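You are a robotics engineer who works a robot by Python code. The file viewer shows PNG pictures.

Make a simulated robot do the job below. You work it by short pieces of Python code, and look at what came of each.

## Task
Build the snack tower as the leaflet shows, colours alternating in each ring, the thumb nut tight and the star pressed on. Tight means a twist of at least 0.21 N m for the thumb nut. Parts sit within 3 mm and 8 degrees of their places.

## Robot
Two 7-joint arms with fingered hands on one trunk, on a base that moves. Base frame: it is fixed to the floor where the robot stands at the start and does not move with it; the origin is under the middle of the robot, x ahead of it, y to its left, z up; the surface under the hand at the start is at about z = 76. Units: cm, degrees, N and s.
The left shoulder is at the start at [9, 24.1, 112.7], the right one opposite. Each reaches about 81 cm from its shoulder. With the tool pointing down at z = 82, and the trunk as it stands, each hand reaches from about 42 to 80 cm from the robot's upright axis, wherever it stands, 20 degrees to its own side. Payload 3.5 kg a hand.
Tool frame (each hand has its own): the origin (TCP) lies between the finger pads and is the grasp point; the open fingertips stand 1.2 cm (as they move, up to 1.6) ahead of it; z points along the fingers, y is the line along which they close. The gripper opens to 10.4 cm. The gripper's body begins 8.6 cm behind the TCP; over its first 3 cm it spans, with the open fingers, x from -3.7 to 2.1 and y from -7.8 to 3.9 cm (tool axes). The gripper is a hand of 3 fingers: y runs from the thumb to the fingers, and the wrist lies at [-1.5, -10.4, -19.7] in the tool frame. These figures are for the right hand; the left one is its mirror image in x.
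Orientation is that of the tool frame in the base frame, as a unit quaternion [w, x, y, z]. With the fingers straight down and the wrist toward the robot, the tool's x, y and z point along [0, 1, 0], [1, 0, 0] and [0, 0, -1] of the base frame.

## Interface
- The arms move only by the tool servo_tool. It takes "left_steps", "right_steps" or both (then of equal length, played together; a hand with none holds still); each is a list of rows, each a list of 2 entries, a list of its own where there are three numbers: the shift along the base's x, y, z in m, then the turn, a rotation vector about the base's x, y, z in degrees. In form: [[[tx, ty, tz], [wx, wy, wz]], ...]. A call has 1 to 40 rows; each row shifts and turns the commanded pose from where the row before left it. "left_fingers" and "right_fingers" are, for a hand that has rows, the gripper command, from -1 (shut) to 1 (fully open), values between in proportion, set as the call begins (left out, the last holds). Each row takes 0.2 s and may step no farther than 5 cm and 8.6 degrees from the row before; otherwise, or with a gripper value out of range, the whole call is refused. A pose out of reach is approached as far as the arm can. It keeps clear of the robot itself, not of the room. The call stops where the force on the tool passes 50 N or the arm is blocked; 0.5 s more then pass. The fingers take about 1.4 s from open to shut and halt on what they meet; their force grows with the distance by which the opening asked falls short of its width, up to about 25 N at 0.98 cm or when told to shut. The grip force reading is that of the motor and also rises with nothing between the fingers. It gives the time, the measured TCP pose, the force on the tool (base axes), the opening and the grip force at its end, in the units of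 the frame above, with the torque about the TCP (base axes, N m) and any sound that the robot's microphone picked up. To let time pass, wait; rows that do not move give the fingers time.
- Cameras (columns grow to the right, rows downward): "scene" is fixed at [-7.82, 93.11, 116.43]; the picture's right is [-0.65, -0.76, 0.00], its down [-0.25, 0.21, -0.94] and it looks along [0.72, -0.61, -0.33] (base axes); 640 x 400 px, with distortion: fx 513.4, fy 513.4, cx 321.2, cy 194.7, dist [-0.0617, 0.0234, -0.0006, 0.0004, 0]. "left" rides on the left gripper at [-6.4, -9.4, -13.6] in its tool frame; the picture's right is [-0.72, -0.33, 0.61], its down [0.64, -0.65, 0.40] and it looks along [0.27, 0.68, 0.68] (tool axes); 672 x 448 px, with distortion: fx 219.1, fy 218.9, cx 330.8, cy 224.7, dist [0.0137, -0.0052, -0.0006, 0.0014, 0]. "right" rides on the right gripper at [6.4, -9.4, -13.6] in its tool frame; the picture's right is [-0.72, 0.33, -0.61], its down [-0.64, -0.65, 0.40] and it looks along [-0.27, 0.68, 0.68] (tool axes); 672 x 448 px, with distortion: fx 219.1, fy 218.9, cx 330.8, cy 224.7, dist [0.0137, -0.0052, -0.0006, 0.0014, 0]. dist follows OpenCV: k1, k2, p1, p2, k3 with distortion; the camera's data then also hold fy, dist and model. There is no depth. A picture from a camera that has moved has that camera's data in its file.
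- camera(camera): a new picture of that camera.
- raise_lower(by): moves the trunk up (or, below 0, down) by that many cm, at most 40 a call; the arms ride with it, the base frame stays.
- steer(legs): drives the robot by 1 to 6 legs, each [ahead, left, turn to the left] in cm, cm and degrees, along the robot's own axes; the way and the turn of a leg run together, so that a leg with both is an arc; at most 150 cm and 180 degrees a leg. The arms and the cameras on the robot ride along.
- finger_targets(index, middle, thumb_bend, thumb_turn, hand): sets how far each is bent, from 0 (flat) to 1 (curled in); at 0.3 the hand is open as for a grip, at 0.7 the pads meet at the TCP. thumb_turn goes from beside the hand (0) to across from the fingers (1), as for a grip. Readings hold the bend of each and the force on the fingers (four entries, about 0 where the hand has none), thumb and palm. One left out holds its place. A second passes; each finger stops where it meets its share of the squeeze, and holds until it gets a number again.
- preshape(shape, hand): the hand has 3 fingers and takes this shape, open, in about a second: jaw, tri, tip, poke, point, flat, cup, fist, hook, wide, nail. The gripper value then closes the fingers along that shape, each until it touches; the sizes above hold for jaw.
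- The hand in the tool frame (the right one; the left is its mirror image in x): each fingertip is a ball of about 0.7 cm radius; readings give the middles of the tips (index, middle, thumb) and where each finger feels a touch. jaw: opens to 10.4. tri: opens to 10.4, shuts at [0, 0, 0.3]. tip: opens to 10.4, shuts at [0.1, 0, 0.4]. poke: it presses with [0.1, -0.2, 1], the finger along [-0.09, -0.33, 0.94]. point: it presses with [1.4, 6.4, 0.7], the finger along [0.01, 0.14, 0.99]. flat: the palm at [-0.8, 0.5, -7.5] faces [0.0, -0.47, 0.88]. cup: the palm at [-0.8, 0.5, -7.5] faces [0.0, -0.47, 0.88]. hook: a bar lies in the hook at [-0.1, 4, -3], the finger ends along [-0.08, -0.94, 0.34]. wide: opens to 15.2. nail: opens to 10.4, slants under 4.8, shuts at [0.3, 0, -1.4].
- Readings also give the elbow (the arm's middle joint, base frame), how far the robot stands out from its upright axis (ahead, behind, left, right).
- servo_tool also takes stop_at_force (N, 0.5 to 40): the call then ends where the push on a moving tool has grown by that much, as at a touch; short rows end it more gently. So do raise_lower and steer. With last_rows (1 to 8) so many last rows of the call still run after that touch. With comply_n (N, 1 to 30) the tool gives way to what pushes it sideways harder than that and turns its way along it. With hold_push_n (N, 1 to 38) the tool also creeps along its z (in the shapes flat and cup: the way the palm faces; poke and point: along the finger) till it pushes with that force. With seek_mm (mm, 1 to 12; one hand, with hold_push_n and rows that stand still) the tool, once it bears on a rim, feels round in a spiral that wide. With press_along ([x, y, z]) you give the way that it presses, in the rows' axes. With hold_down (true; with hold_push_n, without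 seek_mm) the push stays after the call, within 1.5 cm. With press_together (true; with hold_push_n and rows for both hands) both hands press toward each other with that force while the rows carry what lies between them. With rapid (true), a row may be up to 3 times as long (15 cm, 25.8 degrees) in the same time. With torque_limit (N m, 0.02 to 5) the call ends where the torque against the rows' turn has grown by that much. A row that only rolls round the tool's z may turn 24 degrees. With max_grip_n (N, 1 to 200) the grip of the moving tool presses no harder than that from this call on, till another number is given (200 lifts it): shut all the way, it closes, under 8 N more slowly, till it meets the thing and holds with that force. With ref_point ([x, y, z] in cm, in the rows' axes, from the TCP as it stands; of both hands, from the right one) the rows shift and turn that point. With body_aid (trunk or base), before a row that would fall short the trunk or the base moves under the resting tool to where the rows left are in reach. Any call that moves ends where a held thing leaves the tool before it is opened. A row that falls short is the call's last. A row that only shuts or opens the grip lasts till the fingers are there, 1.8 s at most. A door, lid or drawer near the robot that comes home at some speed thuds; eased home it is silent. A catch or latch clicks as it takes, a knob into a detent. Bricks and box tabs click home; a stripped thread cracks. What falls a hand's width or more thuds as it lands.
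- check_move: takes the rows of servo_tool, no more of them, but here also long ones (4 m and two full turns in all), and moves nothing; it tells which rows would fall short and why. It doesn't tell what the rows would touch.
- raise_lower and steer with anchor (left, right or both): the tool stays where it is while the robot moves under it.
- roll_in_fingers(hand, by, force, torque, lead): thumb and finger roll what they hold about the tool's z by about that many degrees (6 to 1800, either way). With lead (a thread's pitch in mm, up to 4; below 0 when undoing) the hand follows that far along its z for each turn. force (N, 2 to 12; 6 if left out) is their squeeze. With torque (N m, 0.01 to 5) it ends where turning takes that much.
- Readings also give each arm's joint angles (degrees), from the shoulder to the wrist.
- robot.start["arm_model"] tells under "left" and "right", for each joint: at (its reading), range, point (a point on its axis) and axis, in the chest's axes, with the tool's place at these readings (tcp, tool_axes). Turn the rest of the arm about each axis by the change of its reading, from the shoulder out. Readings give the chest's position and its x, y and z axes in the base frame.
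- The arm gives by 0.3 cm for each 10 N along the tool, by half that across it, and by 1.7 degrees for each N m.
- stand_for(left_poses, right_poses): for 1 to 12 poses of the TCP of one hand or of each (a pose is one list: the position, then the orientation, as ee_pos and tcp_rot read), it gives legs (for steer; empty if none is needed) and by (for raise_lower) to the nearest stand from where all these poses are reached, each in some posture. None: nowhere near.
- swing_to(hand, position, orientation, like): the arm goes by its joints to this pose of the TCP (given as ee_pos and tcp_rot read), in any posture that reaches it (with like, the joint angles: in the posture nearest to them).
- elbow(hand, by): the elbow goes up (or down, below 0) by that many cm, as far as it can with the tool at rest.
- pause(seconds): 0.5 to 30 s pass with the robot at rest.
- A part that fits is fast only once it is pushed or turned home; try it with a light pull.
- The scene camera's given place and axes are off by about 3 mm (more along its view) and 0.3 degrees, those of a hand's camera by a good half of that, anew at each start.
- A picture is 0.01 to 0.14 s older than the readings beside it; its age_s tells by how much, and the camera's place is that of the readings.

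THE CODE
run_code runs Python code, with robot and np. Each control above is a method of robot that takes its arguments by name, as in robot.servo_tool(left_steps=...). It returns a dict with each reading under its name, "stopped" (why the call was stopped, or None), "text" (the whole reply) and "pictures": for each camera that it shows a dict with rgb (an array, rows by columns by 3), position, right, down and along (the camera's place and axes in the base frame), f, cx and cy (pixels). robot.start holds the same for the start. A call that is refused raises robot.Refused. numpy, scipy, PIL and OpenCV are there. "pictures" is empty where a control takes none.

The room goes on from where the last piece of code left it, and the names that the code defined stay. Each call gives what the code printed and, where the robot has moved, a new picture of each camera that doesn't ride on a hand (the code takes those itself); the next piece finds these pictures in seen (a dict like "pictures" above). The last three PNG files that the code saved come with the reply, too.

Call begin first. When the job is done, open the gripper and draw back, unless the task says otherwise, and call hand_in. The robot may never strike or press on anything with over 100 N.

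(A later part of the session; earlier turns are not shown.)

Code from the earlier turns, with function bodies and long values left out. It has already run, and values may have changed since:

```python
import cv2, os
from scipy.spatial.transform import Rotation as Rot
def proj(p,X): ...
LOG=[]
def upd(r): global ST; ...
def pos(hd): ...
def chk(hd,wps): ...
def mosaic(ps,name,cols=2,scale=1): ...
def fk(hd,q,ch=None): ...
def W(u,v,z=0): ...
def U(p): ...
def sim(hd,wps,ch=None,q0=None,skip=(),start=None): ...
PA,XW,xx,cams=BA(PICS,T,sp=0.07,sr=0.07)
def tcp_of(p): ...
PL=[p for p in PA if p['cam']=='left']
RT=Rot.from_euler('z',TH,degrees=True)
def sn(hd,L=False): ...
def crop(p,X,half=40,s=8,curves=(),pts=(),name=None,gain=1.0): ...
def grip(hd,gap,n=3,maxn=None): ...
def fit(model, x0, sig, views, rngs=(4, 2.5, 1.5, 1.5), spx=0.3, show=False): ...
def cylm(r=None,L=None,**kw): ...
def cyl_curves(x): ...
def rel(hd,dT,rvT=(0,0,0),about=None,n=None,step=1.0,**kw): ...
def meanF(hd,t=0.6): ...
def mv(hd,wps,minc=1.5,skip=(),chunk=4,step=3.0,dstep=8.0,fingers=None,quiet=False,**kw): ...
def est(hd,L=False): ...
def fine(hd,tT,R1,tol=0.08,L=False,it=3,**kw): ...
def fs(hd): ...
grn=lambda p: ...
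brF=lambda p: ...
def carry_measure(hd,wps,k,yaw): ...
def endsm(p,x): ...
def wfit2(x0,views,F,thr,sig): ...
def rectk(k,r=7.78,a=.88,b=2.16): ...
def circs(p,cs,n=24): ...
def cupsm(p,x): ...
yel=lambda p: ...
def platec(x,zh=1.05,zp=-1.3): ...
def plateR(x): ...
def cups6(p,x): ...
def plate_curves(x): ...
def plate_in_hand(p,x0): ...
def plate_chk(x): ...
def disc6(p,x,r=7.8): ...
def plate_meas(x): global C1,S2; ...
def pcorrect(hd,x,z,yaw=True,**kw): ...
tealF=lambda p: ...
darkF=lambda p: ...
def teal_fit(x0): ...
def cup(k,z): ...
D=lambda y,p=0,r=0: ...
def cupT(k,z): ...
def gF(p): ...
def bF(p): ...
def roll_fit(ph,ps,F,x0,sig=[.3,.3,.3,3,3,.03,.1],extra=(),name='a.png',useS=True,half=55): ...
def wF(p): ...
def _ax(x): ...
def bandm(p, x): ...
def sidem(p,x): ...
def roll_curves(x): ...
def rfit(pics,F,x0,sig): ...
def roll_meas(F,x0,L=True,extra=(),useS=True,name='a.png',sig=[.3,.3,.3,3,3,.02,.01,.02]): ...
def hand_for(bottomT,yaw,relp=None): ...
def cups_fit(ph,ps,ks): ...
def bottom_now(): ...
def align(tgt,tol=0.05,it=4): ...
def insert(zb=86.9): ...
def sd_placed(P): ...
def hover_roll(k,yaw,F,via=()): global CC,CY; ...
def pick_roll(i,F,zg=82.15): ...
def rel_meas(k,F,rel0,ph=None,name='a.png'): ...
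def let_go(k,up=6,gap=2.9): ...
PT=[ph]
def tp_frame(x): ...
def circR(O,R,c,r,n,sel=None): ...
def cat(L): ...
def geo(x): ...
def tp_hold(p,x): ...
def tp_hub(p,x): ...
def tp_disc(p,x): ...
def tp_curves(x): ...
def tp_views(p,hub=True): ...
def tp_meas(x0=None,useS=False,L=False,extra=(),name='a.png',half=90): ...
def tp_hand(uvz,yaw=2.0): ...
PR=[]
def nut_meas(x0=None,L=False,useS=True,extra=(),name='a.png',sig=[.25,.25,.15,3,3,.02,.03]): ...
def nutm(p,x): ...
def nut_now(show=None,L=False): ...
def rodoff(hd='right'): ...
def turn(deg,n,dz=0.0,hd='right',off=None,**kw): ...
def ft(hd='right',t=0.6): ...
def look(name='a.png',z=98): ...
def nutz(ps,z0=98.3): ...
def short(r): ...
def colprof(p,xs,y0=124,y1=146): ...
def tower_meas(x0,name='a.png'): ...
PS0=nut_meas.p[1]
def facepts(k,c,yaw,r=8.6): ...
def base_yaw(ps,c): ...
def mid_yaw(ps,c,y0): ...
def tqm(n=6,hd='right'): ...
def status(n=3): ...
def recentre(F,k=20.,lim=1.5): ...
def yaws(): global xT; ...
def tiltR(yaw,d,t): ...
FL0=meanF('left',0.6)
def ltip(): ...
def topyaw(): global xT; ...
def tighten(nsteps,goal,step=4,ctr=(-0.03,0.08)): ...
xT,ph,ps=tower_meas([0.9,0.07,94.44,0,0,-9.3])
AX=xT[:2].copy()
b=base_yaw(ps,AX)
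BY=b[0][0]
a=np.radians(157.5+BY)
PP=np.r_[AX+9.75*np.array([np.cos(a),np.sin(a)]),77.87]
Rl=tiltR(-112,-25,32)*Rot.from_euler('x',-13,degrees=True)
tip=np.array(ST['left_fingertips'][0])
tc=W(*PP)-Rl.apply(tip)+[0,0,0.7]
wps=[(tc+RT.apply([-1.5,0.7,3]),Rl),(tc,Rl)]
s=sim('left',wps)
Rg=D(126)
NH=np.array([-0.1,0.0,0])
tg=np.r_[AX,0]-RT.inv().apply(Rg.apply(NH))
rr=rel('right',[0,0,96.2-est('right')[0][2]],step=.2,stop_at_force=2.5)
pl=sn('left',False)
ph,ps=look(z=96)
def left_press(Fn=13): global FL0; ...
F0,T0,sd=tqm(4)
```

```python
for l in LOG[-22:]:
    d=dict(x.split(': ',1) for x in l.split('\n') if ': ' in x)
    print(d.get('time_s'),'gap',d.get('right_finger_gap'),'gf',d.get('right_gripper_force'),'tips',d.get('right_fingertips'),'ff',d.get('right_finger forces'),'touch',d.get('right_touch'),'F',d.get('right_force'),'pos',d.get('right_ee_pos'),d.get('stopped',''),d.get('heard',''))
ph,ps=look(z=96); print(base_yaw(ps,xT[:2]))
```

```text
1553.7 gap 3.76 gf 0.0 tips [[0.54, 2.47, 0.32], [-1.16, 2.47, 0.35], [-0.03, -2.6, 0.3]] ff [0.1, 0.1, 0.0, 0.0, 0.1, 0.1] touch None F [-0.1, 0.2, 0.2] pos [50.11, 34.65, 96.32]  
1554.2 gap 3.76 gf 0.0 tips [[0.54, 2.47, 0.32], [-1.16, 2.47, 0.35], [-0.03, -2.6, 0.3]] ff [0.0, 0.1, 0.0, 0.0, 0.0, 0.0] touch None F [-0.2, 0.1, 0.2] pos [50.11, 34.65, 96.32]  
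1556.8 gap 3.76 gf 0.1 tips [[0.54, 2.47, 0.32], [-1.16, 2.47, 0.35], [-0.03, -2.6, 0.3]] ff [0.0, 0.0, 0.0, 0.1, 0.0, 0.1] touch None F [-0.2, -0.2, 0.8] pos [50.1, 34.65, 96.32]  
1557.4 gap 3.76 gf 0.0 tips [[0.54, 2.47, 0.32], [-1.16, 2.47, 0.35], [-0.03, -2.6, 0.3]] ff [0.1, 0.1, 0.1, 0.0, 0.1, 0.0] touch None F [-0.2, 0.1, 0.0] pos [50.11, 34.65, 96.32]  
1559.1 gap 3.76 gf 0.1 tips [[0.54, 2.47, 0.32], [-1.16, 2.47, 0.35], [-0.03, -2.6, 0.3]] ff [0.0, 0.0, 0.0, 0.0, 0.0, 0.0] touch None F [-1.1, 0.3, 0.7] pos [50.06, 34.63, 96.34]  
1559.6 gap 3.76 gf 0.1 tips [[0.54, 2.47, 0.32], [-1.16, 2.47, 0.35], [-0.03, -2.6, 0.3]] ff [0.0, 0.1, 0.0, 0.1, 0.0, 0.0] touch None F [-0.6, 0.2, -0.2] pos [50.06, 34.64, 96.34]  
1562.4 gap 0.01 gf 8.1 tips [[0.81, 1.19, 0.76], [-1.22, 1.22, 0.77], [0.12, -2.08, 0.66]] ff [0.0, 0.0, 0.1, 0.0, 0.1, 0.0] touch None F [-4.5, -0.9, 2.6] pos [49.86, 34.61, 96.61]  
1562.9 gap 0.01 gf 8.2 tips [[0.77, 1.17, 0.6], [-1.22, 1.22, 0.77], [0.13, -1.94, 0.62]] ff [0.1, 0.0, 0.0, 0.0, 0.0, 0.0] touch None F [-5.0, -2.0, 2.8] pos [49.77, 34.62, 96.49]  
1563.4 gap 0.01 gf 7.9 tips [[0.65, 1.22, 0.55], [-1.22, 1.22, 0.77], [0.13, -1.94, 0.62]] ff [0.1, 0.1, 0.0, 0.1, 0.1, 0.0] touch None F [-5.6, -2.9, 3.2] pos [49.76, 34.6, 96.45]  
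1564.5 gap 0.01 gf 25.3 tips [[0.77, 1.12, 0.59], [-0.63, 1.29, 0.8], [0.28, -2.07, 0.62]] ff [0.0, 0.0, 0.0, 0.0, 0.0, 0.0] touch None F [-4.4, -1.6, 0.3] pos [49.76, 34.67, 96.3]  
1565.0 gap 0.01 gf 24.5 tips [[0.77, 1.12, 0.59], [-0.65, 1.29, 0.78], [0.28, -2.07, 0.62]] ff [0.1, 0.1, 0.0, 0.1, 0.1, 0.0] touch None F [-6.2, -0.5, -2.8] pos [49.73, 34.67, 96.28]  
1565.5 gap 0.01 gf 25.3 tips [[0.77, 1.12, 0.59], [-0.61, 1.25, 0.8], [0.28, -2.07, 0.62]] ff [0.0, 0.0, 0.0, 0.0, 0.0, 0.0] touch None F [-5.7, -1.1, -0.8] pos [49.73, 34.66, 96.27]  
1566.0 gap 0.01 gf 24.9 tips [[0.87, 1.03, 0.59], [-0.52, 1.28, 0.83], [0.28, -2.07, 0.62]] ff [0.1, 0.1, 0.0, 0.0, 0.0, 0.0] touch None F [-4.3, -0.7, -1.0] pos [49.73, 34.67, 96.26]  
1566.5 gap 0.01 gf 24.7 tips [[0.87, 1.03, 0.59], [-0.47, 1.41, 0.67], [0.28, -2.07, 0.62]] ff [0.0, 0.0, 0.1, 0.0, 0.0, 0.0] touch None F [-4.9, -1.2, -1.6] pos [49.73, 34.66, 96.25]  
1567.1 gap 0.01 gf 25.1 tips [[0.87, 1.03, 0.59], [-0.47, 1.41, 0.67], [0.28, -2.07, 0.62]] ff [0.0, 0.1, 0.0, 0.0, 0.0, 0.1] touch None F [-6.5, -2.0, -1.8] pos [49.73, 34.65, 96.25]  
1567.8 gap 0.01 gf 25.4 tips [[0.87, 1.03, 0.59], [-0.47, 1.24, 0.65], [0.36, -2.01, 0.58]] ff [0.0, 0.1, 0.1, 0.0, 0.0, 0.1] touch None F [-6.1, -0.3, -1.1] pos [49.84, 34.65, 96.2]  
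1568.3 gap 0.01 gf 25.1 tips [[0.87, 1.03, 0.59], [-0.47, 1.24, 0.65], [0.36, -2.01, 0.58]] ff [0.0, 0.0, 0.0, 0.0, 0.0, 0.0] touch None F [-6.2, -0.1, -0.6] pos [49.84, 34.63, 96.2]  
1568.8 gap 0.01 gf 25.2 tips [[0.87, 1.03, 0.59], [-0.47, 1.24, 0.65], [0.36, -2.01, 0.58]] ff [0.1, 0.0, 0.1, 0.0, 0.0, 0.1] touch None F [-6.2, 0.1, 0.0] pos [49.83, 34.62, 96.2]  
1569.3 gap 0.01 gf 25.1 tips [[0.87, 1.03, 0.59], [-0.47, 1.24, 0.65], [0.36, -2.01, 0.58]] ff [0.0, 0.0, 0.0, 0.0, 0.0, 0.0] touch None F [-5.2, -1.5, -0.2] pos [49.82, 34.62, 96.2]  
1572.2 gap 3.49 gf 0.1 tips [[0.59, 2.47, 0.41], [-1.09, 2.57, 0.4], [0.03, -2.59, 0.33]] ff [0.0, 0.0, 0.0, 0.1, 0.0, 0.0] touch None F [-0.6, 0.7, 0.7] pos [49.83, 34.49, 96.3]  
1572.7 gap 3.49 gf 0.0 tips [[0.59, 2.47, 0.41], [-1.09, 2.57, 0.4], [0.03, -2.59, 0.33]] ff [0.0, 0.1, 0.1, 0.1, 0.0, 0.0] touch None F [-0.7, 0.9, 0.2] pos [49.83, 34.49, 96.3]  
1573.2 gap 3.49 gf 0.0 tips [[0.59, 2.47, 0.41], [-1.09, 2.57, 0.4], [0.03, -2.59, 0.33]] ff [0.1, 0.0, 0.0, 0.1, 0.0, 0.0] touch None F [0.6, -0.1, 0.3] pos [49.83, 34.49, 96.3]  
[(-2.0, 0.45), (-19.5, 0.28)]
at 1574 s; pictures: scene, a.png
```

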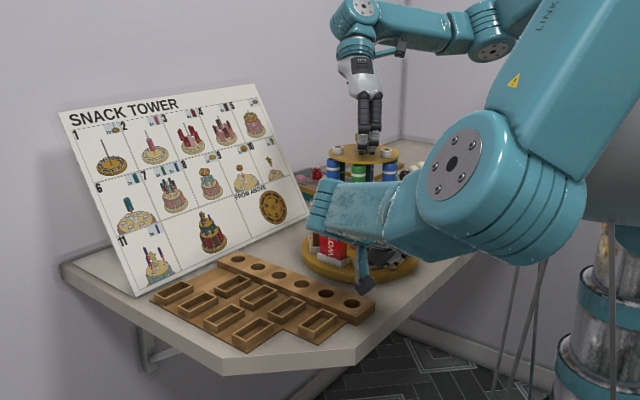

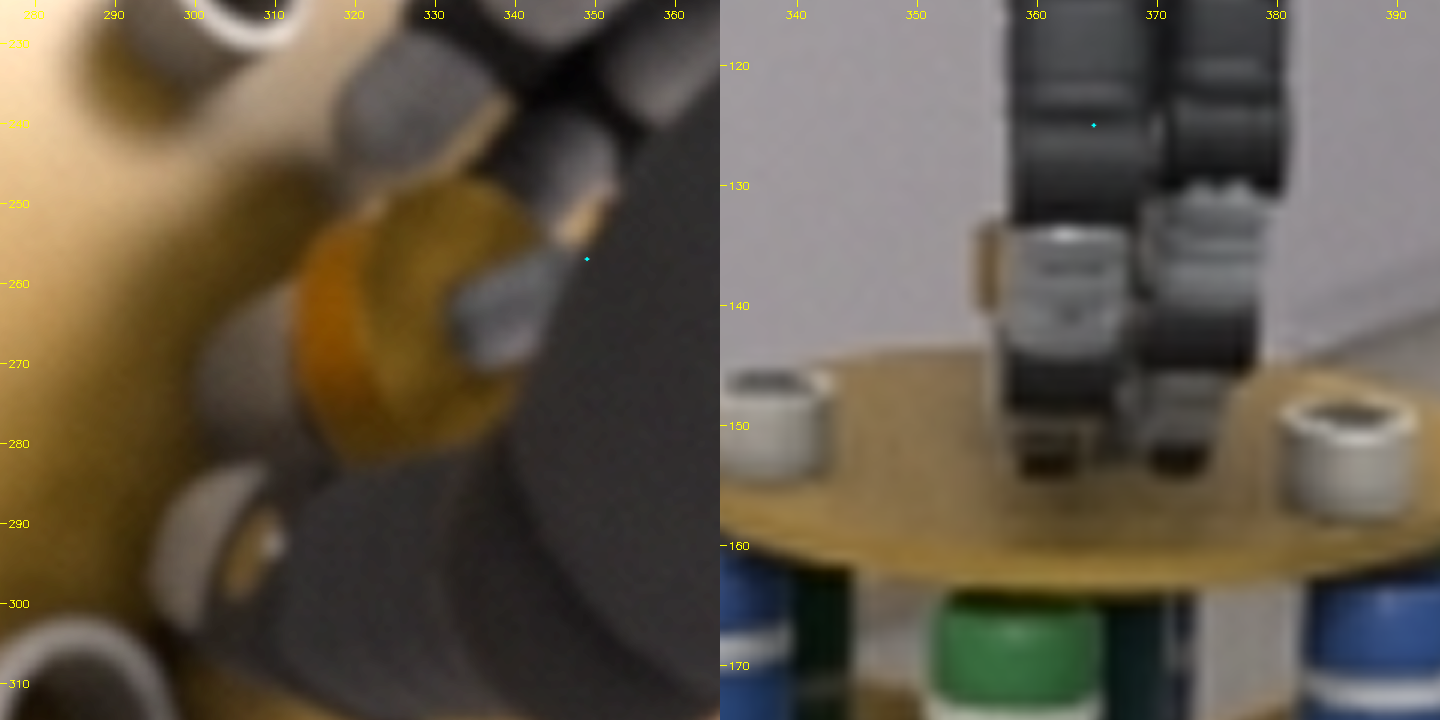

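```python
AX=xT[:2].copy(); print(AX)
Rg=D(128); NH=np.array([0.0,0.05,0])
tg=np.r_[AX,0]-RT.inv().apply(Rg.apply(NH))
t=est('right')[0]; print(np.round(t,2),np.round(tg,2))
rel('right',[tg[0]-t[0],tg[1]-t[1],0.2],n=3,stop_at_force=2.5)
rr=rel('right',[0,0,1.3],step=.25,stop_at_force=2.5); print(rr['stopped'])
grip('right',4.3,n=3)
sn('right',True); topyaw(); AX=xT[:2].copy(); tg=np.r_[AX,0]-RT.inv().apply(Rg.apply(NH))
fine('right',[tg[0],tg[1],97.87],Rg,tol=0.07,stop_at_force=2.5,it=3)
print(np.round(est('right')[0],2),np.round(tg,2))
F0,T0,sd=tqm(4); print(np.round(F0,2),np.round(T0,3)); ltip()
grip('right',None,n=7,maxn=7); F,Tq=status(1); fs('right')
ph,ps=look()
```

```text
[ 1.04 -0.03]
[ 0.5   0.06 96.28] [ 1.07 -0.07  0.  ]
None
loc n 59 med 0.39 corr [-0.06  0.04  0.05 -0.01 -0.07  0.03]
    top [ 1.04  0.08 -4.8 ] left [1.15, 2.7, 13.09] gap 4.03
[ 1.12 -0.1  97.81] [1.07 0.05 0.  ]
[-0.01 -0.17  0.  ] [0.02 0.01 0.01]
tip [-7.71  4.02 78.37] r 9.59 F [ 0.9  3.3 12.3] [12.4, 0.0, 0.0, 0.0, 0.1, 0.1] [[-0.44, 0.73, 1.13], None, None]
yaw 128.0 F [-0.8  0.7  0.2] Tz -0.035 (axis -0.035) ff [4.9, 1.7, 0.0, 0.0, 5.9] tips x [0.68, -1.14, 0.04] touch [[0.53, 1.52, 0.41], [-0.74, 1.44, 0.37], [-0.16, -1.31, 0.25]] axis in tool [-0.04  0.18] 
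  fingers 2.13 [4.9, 1.7, 0.0, 0.0, 5.9, 0.0] [[0.68, 2.14, 0.39], [-1.14, 1.7, 0.47], [0.04, -1.79, 0.28]] [0.59, 0.62, 0.62, 1.0]
at 1589 s; pictures: scene, a.png
```

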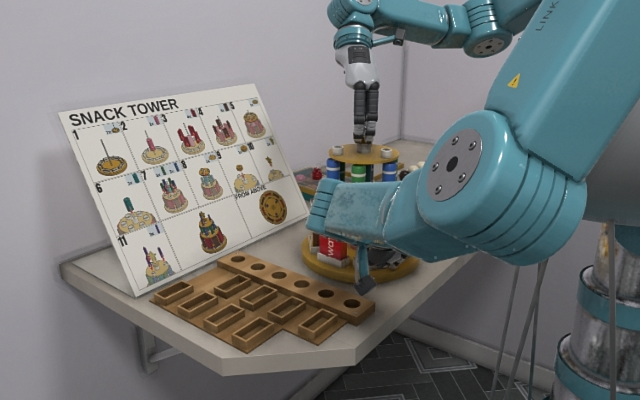

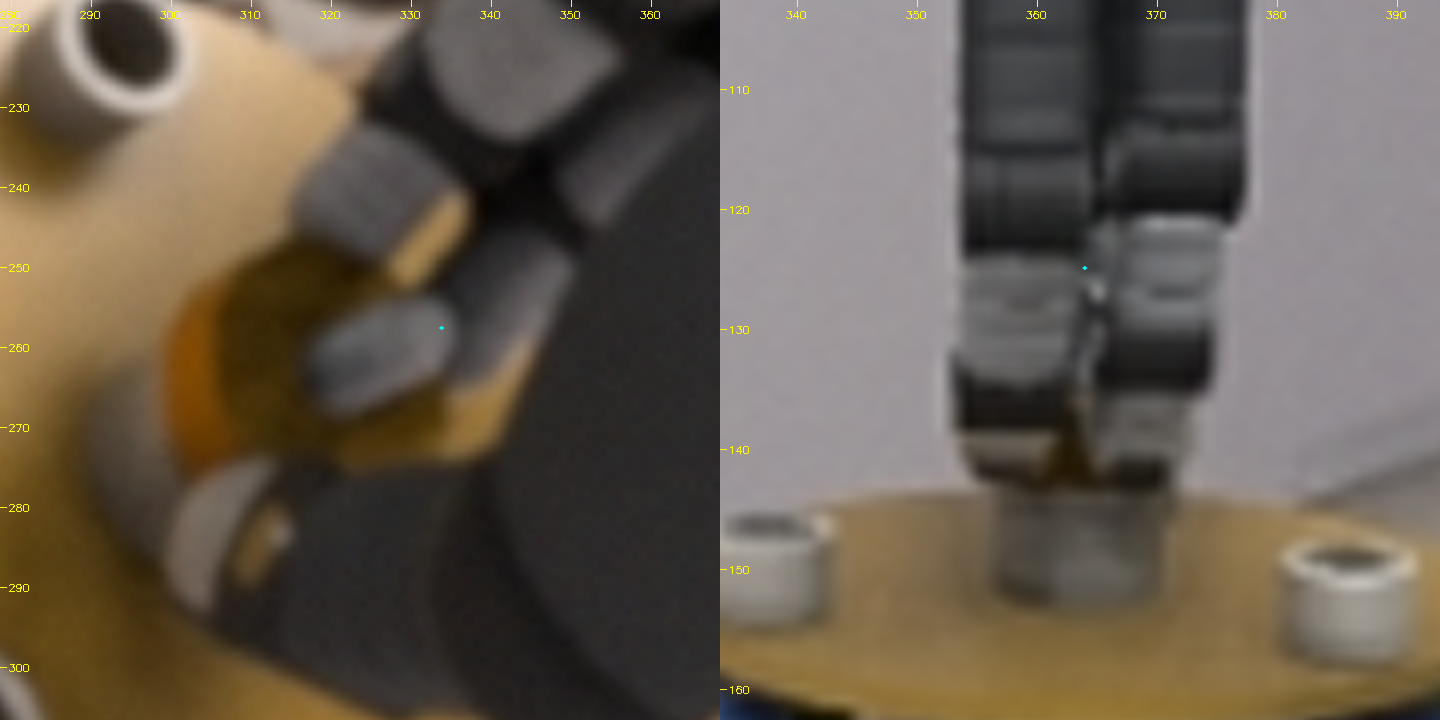

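```python
grip('right',None,n=5,maxn=200); F,Ts=status(3); SEQ=[topyaw()]
def cont_turn(deg,Ts,goal,rate=1.0):
    ph=sn('right',False); tp,tR=tcp_of(ph)[:2]; d=W(*AX,U(tp)[2])-tp
    r=upd(robot.servo_tool(right_steps=[[[0,0,0],[0,0,-rate]]]*int(deg/rate),ref_point=[float(a) for a in d],torque_limit=float(goal-Ts),stop_at_force=8))
    print(r['stopped'],'| end torque',r['right_ft_torque'],'gap',r['right_finger_gap'],r.get('heard'))
    if r['right_finger_gap']<1.6: print('slipping'); grip('right',4.2,n=4); return None
    return status(3)
res=cont_turn(30,Ts,0.29); SEQ.append(topyaw())
mosaic([crop(p,W(*AX,97.7),half=24,s=12,gain=1.8) for p in SEQ],'a.png',cols=2)
```

```text
yaw 128.0 F [-0.2 -0.4 -0.1] Tz -0.035 (axis -0.036) ff [16.3, 6.3, 0.0, 0.0, 23.2] tips x [0.77, -1.18, 0.0] touch [[0.56, 1.58, 0.37], [-0.8, 1.31, 0.31], [-0.01, -1.15, 0.35]] axis in tool [-0.04  0.21] 
    top [ 1.03 -0.11 -4.83] left [0.73, 2.83, 12.82] gap 1.97
stopped in row 23 (right hand): the torque grew by the amount asked; the commanded pose is now the measured one | end torque [0.02, 0.04, 0.29] gap 1.83 None
yaw 107.0 F [ 2.7 -0.4 -0.1] Tz 0.358 (axis 0.360) ff [19.4, 4.3, 0.0, 0.0, 26.0] tips x [0.6, -1.18, -0.1] touch [[0.44, 1.53, 0.39], [-0.87, 0.98, 0.28], [0.16, -1.27, 0.33]] axis in tool [0.07 0.13] 
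    top [ 0.95 -0.04 -5.49] left [0.09, 2.61, 12.89] gap 1.78
at 1603 s; pictures: scene, a.png
```

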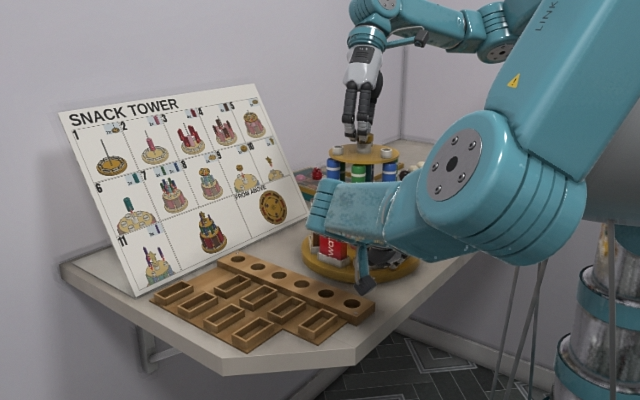

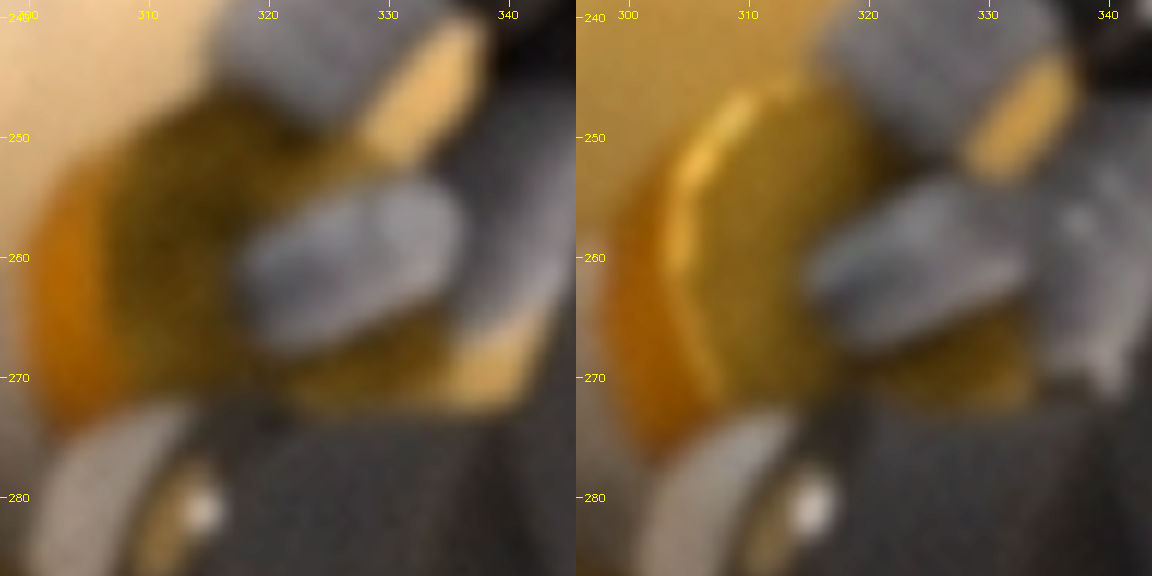

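```python
ph=sn('right',False); tp,tR=tcp_of(ph)[:2]; d=W(*AX,U(tp)[2])-tp
upd(robot.servo_tool(right_steps=[[[0,0,0],[0,0,1.0]]]*4,ref_point=[float(a) for a in d],stop_at_force=6)); F,Tq=status(1)
grip('right',4.5,n=6); fs('right')
rr=rel('right',[0,0,5.5],step=.7,stop_at_force=3); print(rr['stopped'])
rr=rel('left',[-0.3,0.1,2.5],step=.4); 
t=U(pos('left'))
ok=mv('left',[(W(t[0]-4,t[1]+3,t[2]+9),Rl),(W(-4,22,108),D(-80)),(W(3.8,32,120),D(-28))],minc=0.5)
ok=mv('right',[(W(1.8,-0.5,103.5),D(122))],minc=0.8,quiet=True)
xT,ph,ps=tower_meas([*AX,94.44,0,0,-5.5]); AX=xT[:2].copy()
print(base_yaw(ps,AX),mid_yaw(ps,AX,-5))
print([l.split('\n')[0] for l in LOG[-400:] if 'heard' in l])
```

```text
yaw 111.0 F [ 4.1  0.6 -0.3] Tz 0.245 (axis 0.248) ff [19.0, 4.2, 0.1, 0.1, 24.2] tips x [0.48, -1.13, 0.12] touch [[0.49, 1.55, 0.44], [-0.7, 1.04, 0.3], [0.18, -1.27, 0.31]] axis in tool [0.06 0.12] 
  fingers 4.6 [0.0, 0.0, 0.1, 0.0, 0.0, 0.0] [[0.59, 3.03, 0.41], [-1.09, 2.91, 0.38], [0.06, -3.12, 0.27]] [0.53, 0.53, 0.52, 1.0]
None
left T [  3.85  32.38 120.38] yaw -27.6 z [ 0.  0. -1.] F [0.1, -0.3, 0.8] gap 0.01 gf 0.1 J [ 72.  51. -41. 101.  80. -86.   1.] elb [-27.  48. 125.] stop: None
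   worst (2.2, 'ring', 'f1')
loc n 141 med 0.41 corr [-0.01  0.05  0.05 -0.03 -0.07 -0.01]
top plate [ 1.   -0.08 94.41 -0.35  0.16 -5.42] ([28, 31, 50], 0.2)
nut [ 1.03 -0.08 98.    0.03 -0.01  1.4   0.84] ([47], 0.05)
[(-2.0, 0.98), (-2.0, 0.97)] [-6.8, -6.7, -5.1]
[]
at 1620 s; pictures: scene, a.png
```

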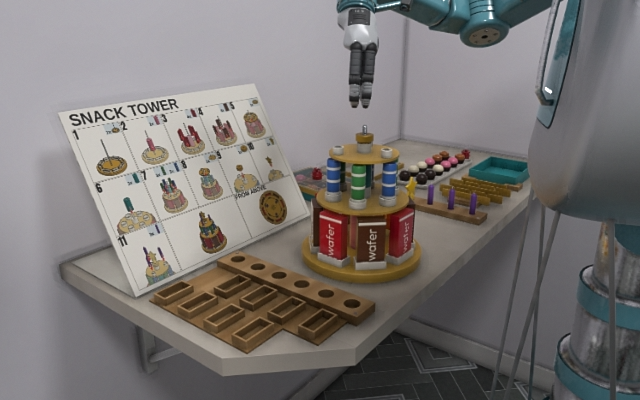

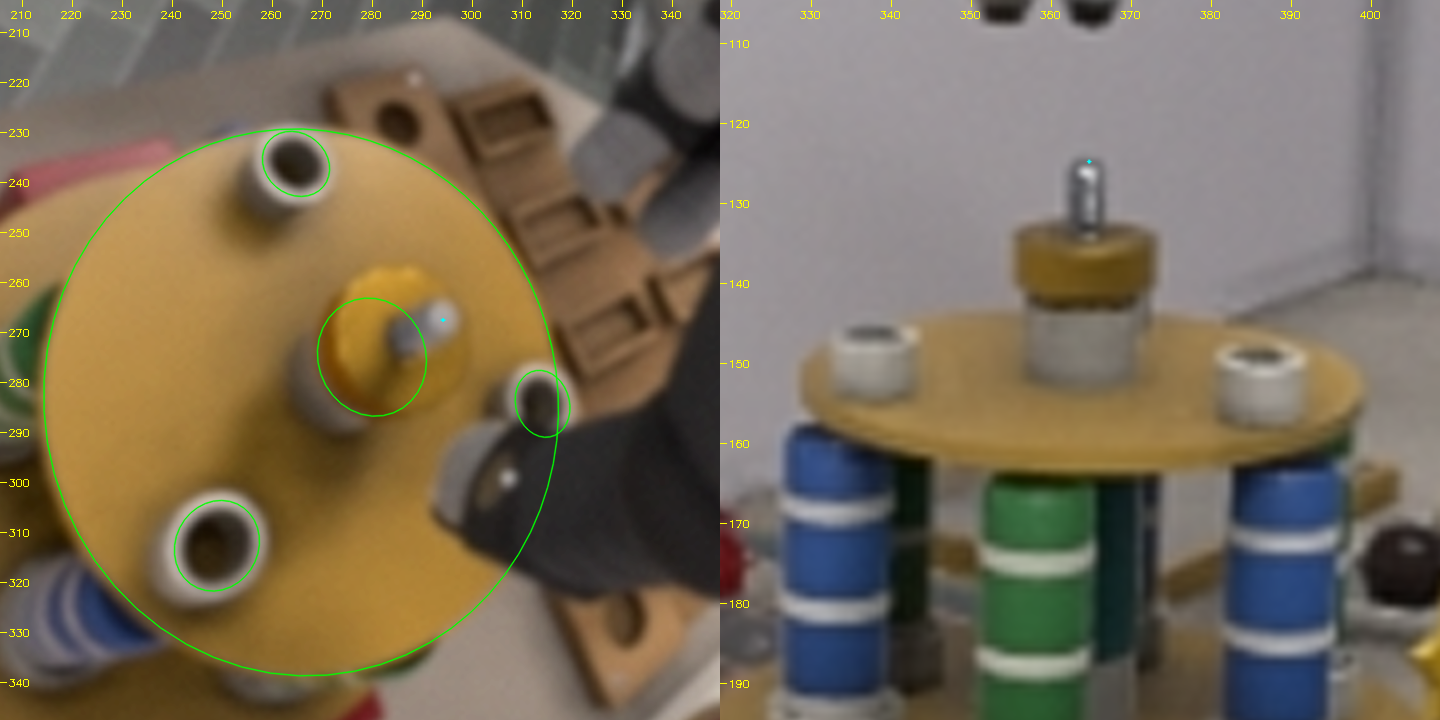

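```python
SX=W(6.2,-27.5,80.5)
cand=[]
for p in list(PA)+list(PL)+PT+PR+[ps]:
    if not isinstance(p,dict): continue
    uv=proj(p,SX); d=np.linalg.norm(np.array(p['position'])-SX)
    if 20<uv[0]<650 and 20<uv[1]<430 and (d<45 or p['cam']=='scene'): cand.append((round(d),p))
cand.sort(key=lambda a:a[0]); print([(d,p['cam'],np.round(U(np.array(p['position']))).tolist()) for d,p in cand])
mosaic([crop(p,SX,half=40,s=5,gain=1.3) for d,p in cand[:7]]+[crop(PS0,SX,half=20,s=10)],'a.png',cols=4)
```

```text
[(42, 'right', [-4.0, -22.0, 120.0]), (44, 'right', [-5.0, -36.0, 122.0]), (44, 'right', [-15.0, -21.0, 119.0]), (114, 'scene', [-43.0, 69.0, 116.0])]
at 1620 s; pictures: a.png
```

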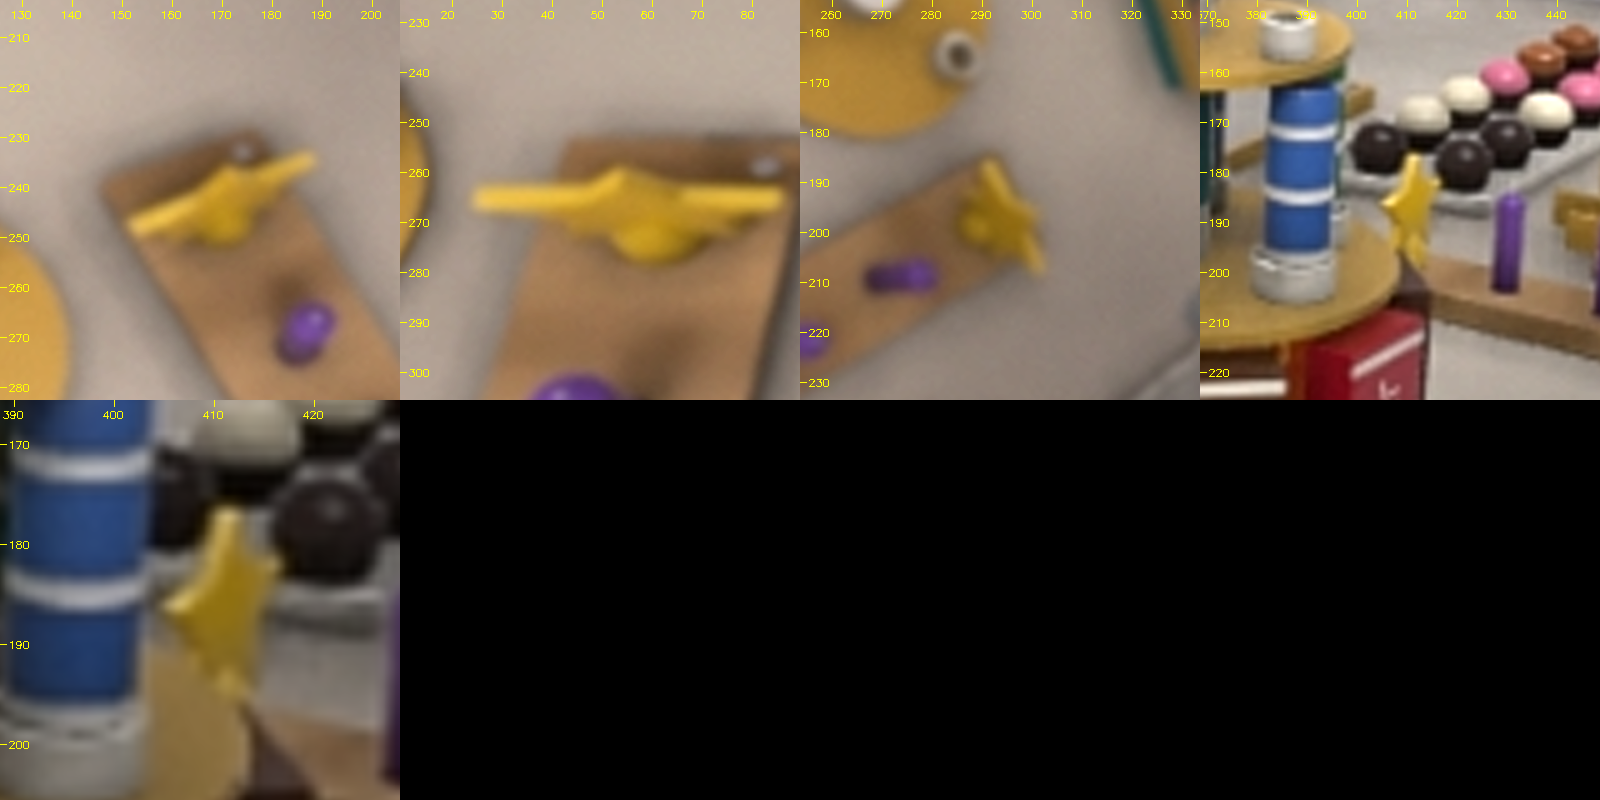

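```python
PQ=[]
for wps in ([(W(3,-14,104),D(120)),(W(11,-20,90),D(140))],[(W(8,-25,92),D(100))],[(W(3,-30,92),D(70)),(W(5,-36,90),D(45))]):
    ok=mv('right',wps,minc=2.0,quiet=True); print(ok,np.round(U(pos('right')),1))
    if not ok: continue
    PQ.append(sn('right',True))
mosaic([crop(p,SX,half=55,s=5,gain=1.4) for p in PQ],'a.png',cols=3)
mosaic([p['rgb'] for p in PQ],'b.png',cols=2)
```

```text
True [ 10.9 -20.2  90.3]
loc n 24 med 0.66 corr [-0.06  0.    0.05  0.02 -0.05  0.04]
True [  8.2 -25.   91.8]
loc n 10 med 0.35 corr [-0.04 -0.02  0.02  0.02 -0.03  0.02]
True [  4.9 -35.8  90.1]
loc n 44 med 0.33 corr [ 0.01 -0.   -0.01  0.01  0.   -0.01]
at 1630 s; pictures: scene, a.png, b.png
```

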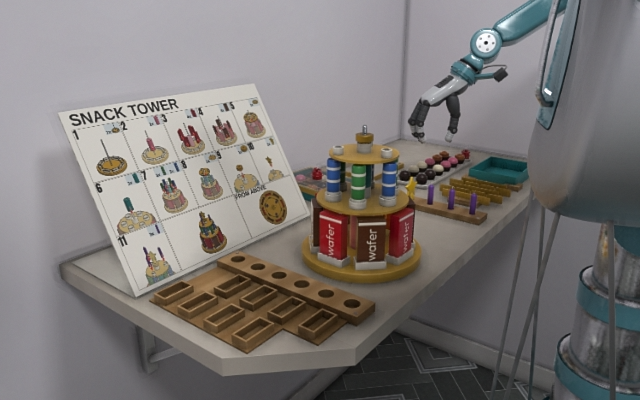

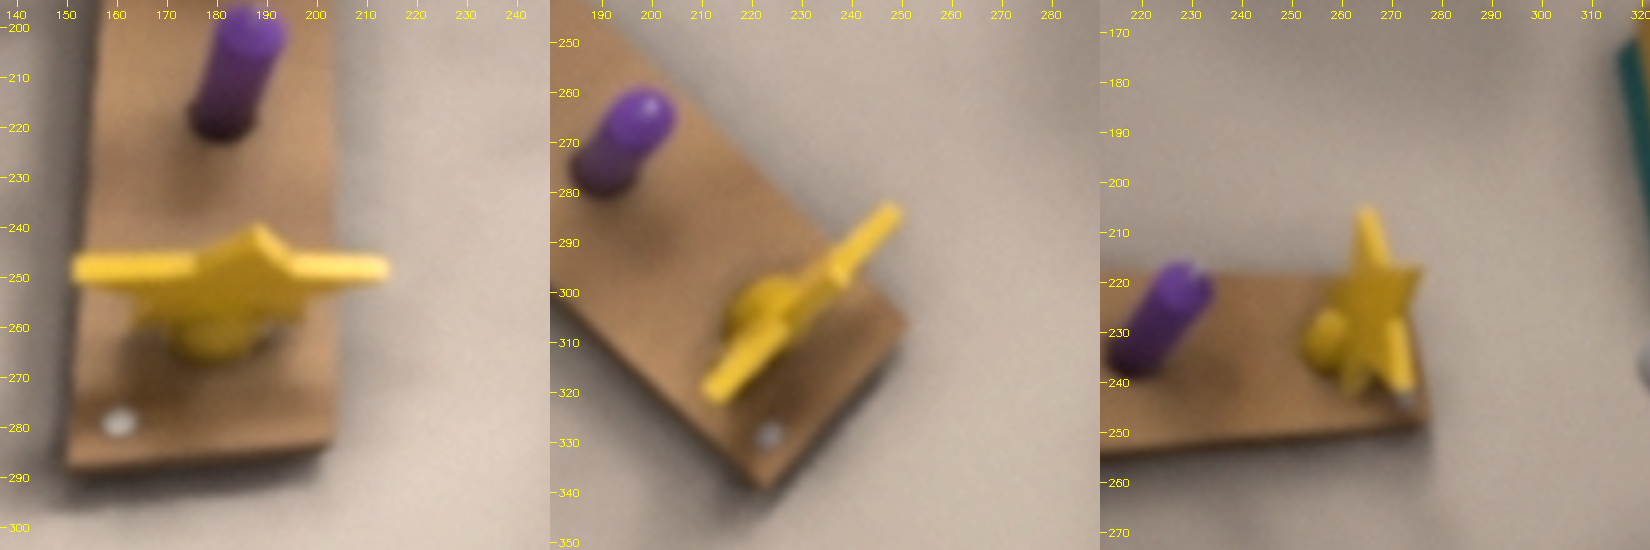

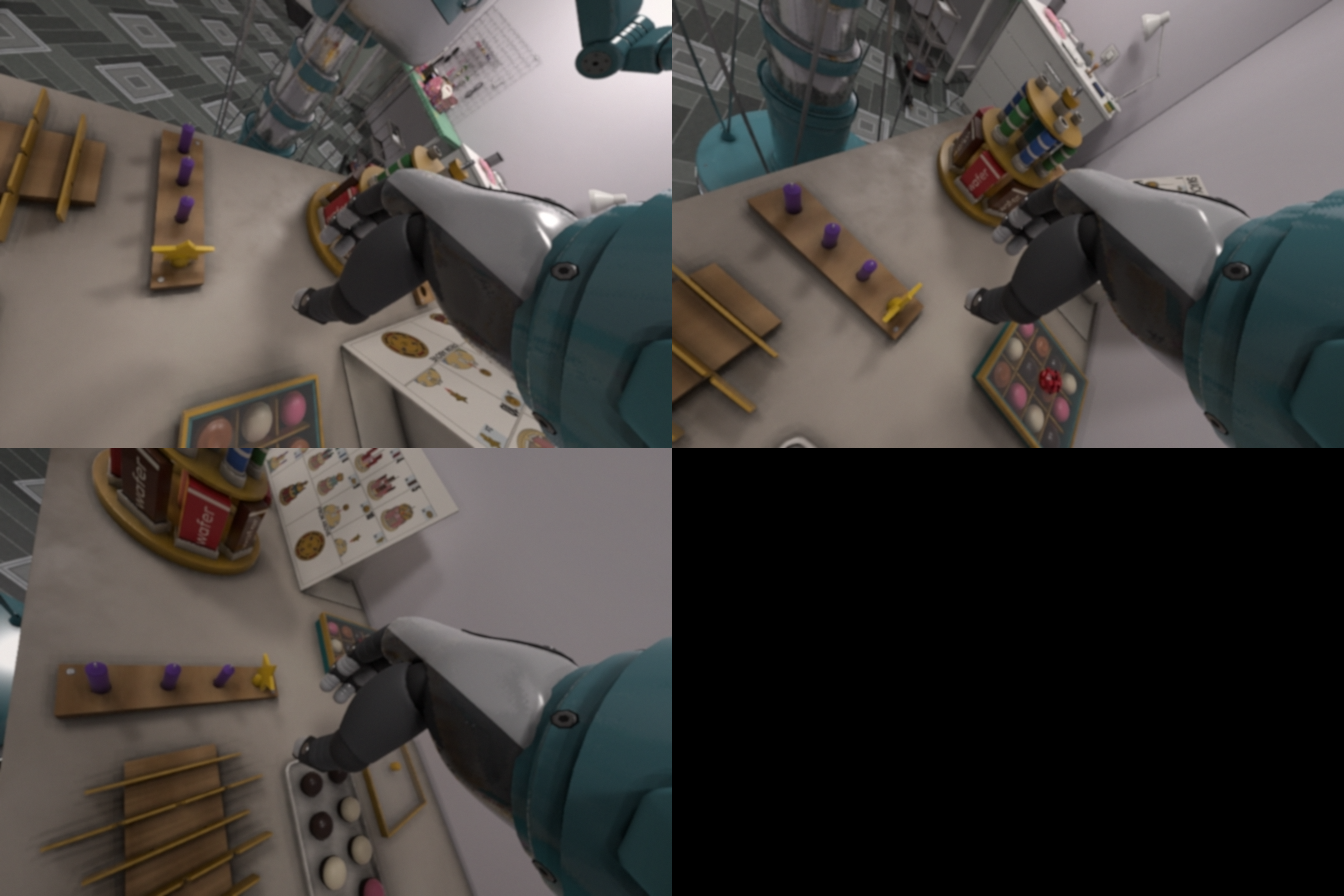

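```python
from scipy.optimize import least_squares
def satY(p):
    a=p['rgb'].astype(np.float32); return (a[...,1]-a[...,2])/(a[...,1]+a[...,2]+8)
def star_parts(x,g):
    # x: u,v,z of socket bottom, tilt u, tilt v, yaw ; g: Ro,Ri,th,zc,rs,hs
    O,R=tp_frame(x); Ro,Ri,th,zc,rs,hs=g; parts=[]
    P=lambda r,a,s: O+R.apply([s*th/2,r*np.sin(a),zc+r*np.cos(a)])
    for k in range(5):
        a=np.radians(72*k); b=np.radians(36)
        parts.append(np.array([P(r,aa,s) for s in (-1,1) for r,aa in ((0,0),(Ri,a-b),(Ro,a),(Ri,a+b))]))
    t=np.linspace(0,2*np.pi,24,endpoint=False)
    parts.append(np.vstack([O+R.apply(np.c_[rs*np.cos(t),rs*np.sin(t),0*t+h]) for h in (0,hs)]))
    return parts
def render(p,parts,box,ss=6,blur=0.8):
    x0,y0,x1,y1=box; im=np.zeros(((y1-y0)*ss,(x1-x0)*ss),np.uint8)
    for X in parts:
        uv=(proj(p,X)-[x0,y0]+0.5)*ss-0.5
        h=cv2.convexHull(np.round(uv*16).astype(np.int32)); cv2.fillConvexPoly(im,h,255,cv2.LINE_AA,4)
    im=cv2.resize(im.astype(np.float32)/255,(x1-x0,y1-y0),interpolation=cv2.INTER_AREA)
    return cv2.GaussianBlur(im,(0,0),blur)
def boxof(p,parts,m=5):
    uv=proj(p,np.vstack(parts)); a=np.floor(uv.min(0)-m).astype(int); b=np.ceil(uv.max(0)+m).astype(int); H,Wd=p['rgb'].shape[:2]
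    return max(a[0],0),max(a[1],0),min(b[0],Wd),min(b[1],H)
def silfit(partsf,x0,sig,obs,steps):
    # obs: (pic, target 0..1, weight map or None)
    x0=np.array(x0,float); sig=np.array(sig,float); bx=[boxof(p,partsf(x0)) for p,_,_ in obs]
    def res(x):
        pr=partsf(x); out=[]
        for (p,T,Wt),b in zip(obs,bx):
            r=render(p,pr,b)-T[b[1]:b[3],b[0]:b[2]]
            if Wt is not None: r=r*Wt[b[1]:b[3],b[0]:b[2]]
            out.append(r.ravel())
        return np.r_[np.concatenate(out),0.3*(x-x0)/sig]
    x=x0.copy(); steps=np.array(steps,float)
    for it in range(12):
        r=res(x); J=np.array([(res(x+np.eye(len(x))[i]*steps[i])-res(x-np.eye(len(x))[i]*steps[i]))/(2*steps[i]) for i in range(len(x))]).T
        dx=-np.linalg.lstsq(J,r,rcond=None)[0]; x=x+dx
        if np.max(np.abs(dx)/steps)<0.1: break
    silfit.cost=float((res(x)**2).sum()); return x
def outline(p,parts,X,half,s,gain=1.3):
    im=crop(p,X,half=half,s=s,gain=gain,curves=[q[cv2.convexHull(proj(p,q).astype(np.float32),returnPoints=False).ravel().tolist()+[int(cv2.convexHull(proj(p,q).astype(np.float32),returnPoints=False)[0,0])]] for q in parts]); return im
Tm=lambda p: np.clip((satY(p)-0.25)/0.3,0,1)
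pics=PQ+[cand[0][1],cand[2][1],PT[1]]
pf=lambda x: star_parts(x[:6],x[6:])
x=silfit(pf,[6.1,-27.5,77.8,0,0,0,2.9,1.3,0.45,3.0,0.9,1.6],[.5,.5,.5,1,1,3,.5,.5,.2,1,.3,.5],[(p,Tm(p),None) for p in pics],[.03,.03,.03,.5,.5,.5,.03,.03,.03,.03,.03,.05])
print(np.round(x,2),silfit.cost)
mosaic([outline(p,pf(x),SX,40,6) for p in pics]+[outline(ps,pf(x),SX,20,12),outline(PT[2],pf(x),SX,40,6)],'a.png',cols=4)
```

```text
[  6.21 -28.17  77.38  -0.65  -0.9    0.11   2.31   1.25   0.17   2.65   0.77   0.75] 115.98248468188909
at 1630 s; pictures: a.png
```

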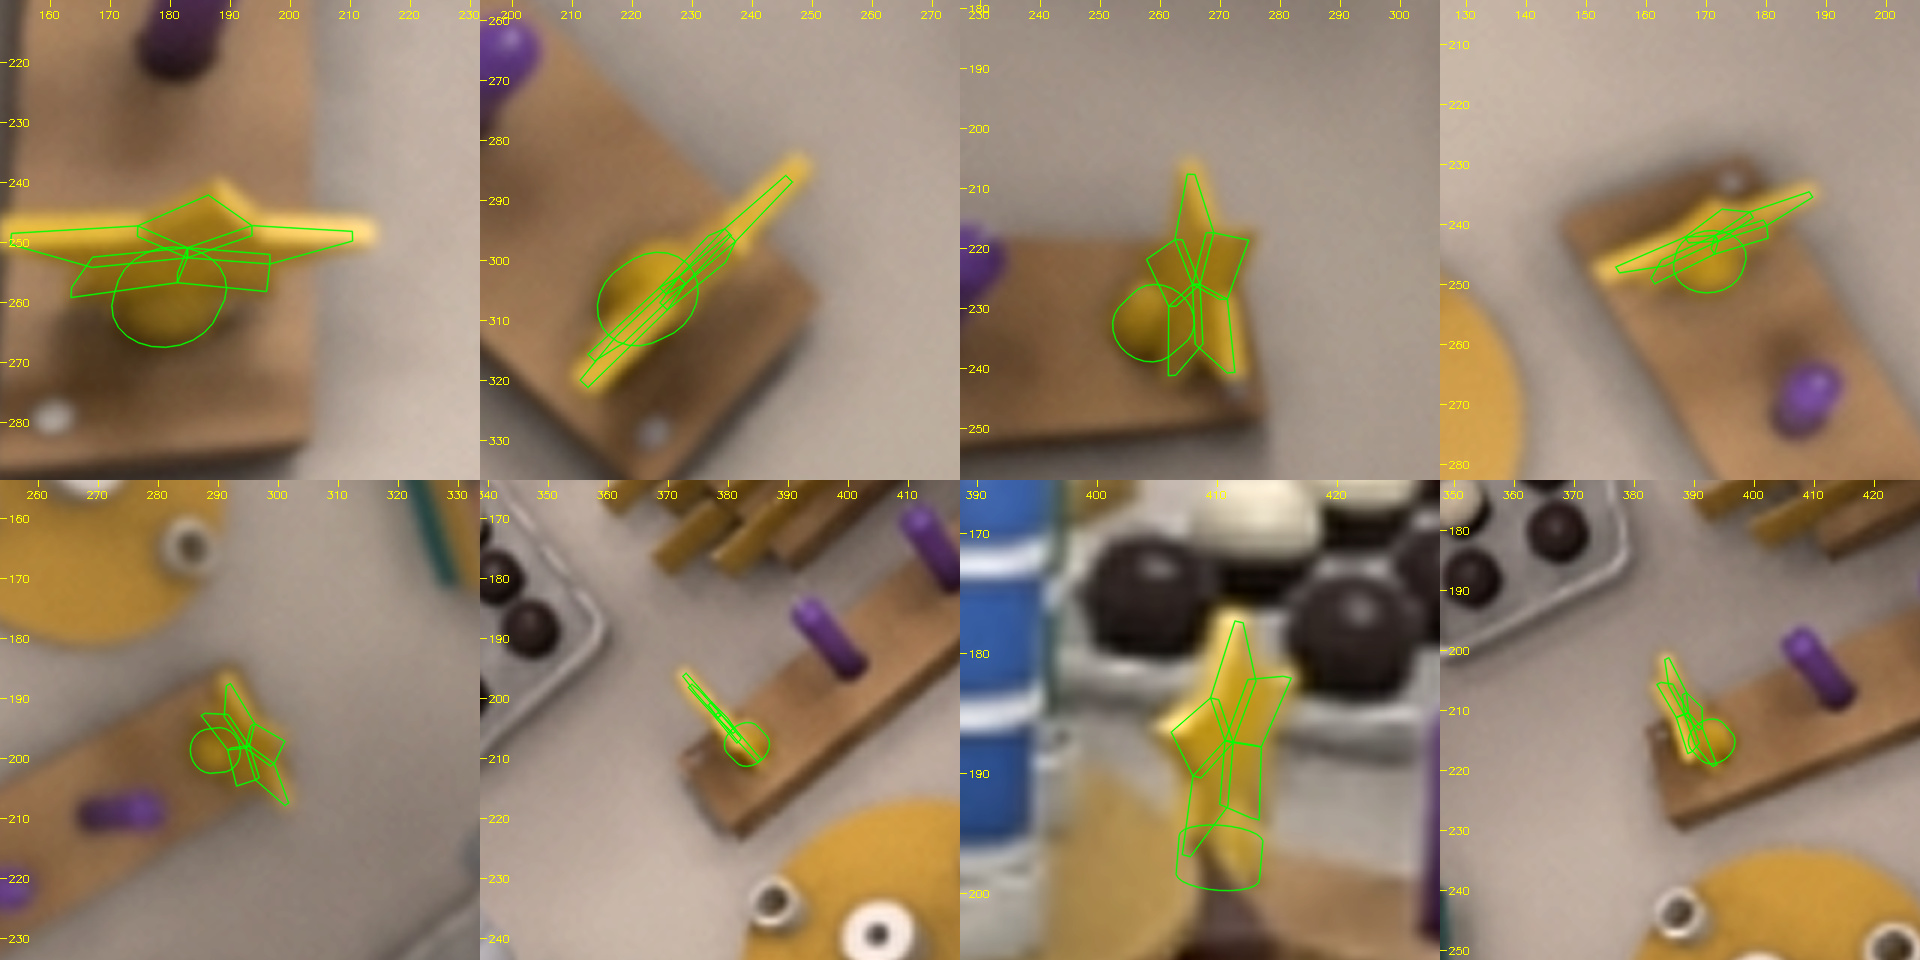

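```python
def Tm(p):
    a=p['rgb'].astype(np.float32); return np.clip((a[...,1]-a[...,2]-38)/50,0,1)
x=silfit(pf,[6.2,-28.17,77.4,0,0,0,2.55,1.25,0.35,2.7,0.8,1.2],[.5,.5,.5,.3,.3,3,.5,.5,.2,1,.3,.3],[(p,Tm(p),None) for p in pics+[PT[2]]],[.03,.03,.03,.5,.5,.5,.03,.03,.03,.03,.03,.05])
print(np.round(x,2),silfit.cost); STAR=x.copy()
mosaic([outline(p,pf(x),SX,40,6) for p in pics]+[outline(ps,pf(x),SX,20,12),outline(PT[2],pf(x),SX,40,6)],'a.png',cols=4)
def purF(p):
    a=p['rgb'].astype(np.float32); return cv2.GaussianBlur((a[...,2]-a[...,1])/(a[...,2]+a[...,1]+20)*200,(0,0),0.5)
CAND=[]
for u in (1.5,-3.2,-7.9):
    vs=[p for p in PQ+PT[1:]+[ps] if 10<proj(p,W(u,-28.2,80))[0]<630]
    y=fit(cylm(),[u,-28.17,77.5,0,0,0.55,4.2],[.5,.5,.3,.3,.3,.1,1],[(p,purF(p),4,1) for p in vs],rngs=(5,3,2,1.5,1.5)); print(np.round(y,2),fit.info); CAND.append(y)
mosaic([crop(p,W(-3,-28.2,80),half=h,s=s,curves=sum([list(cyl_curves(y)) for y in CAND],[]),gain=1.3) for p,h,s in ((PQ[2],100,3),(PQ[0],75,4),(ps,30,10))],'b.png',cols=3)
```

```text
[  6.09 -28.09  77.96   0.9   -0.8    0.35   2.37   0.64   0.31   2.41   0.52   0.58] 210.1584938653528
[  1.37 -28.14  77.51   0.08   0.2    0.51   3.85] ([64, 62, 63, 64, 64, 64], 0.19)
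[ -3.44 -28.16  77.49   0.19   0.45   0.54   3.89] ([64, 64, 64, 64, 64, 64], 0.24)
[ -8.23 -28.12  77.52  -0.23  -0.     0.54   3.82] ([64, 64, 53, 64, 64, 63], 0.24)
at 1630 s; pictures: a.png, b.png
```

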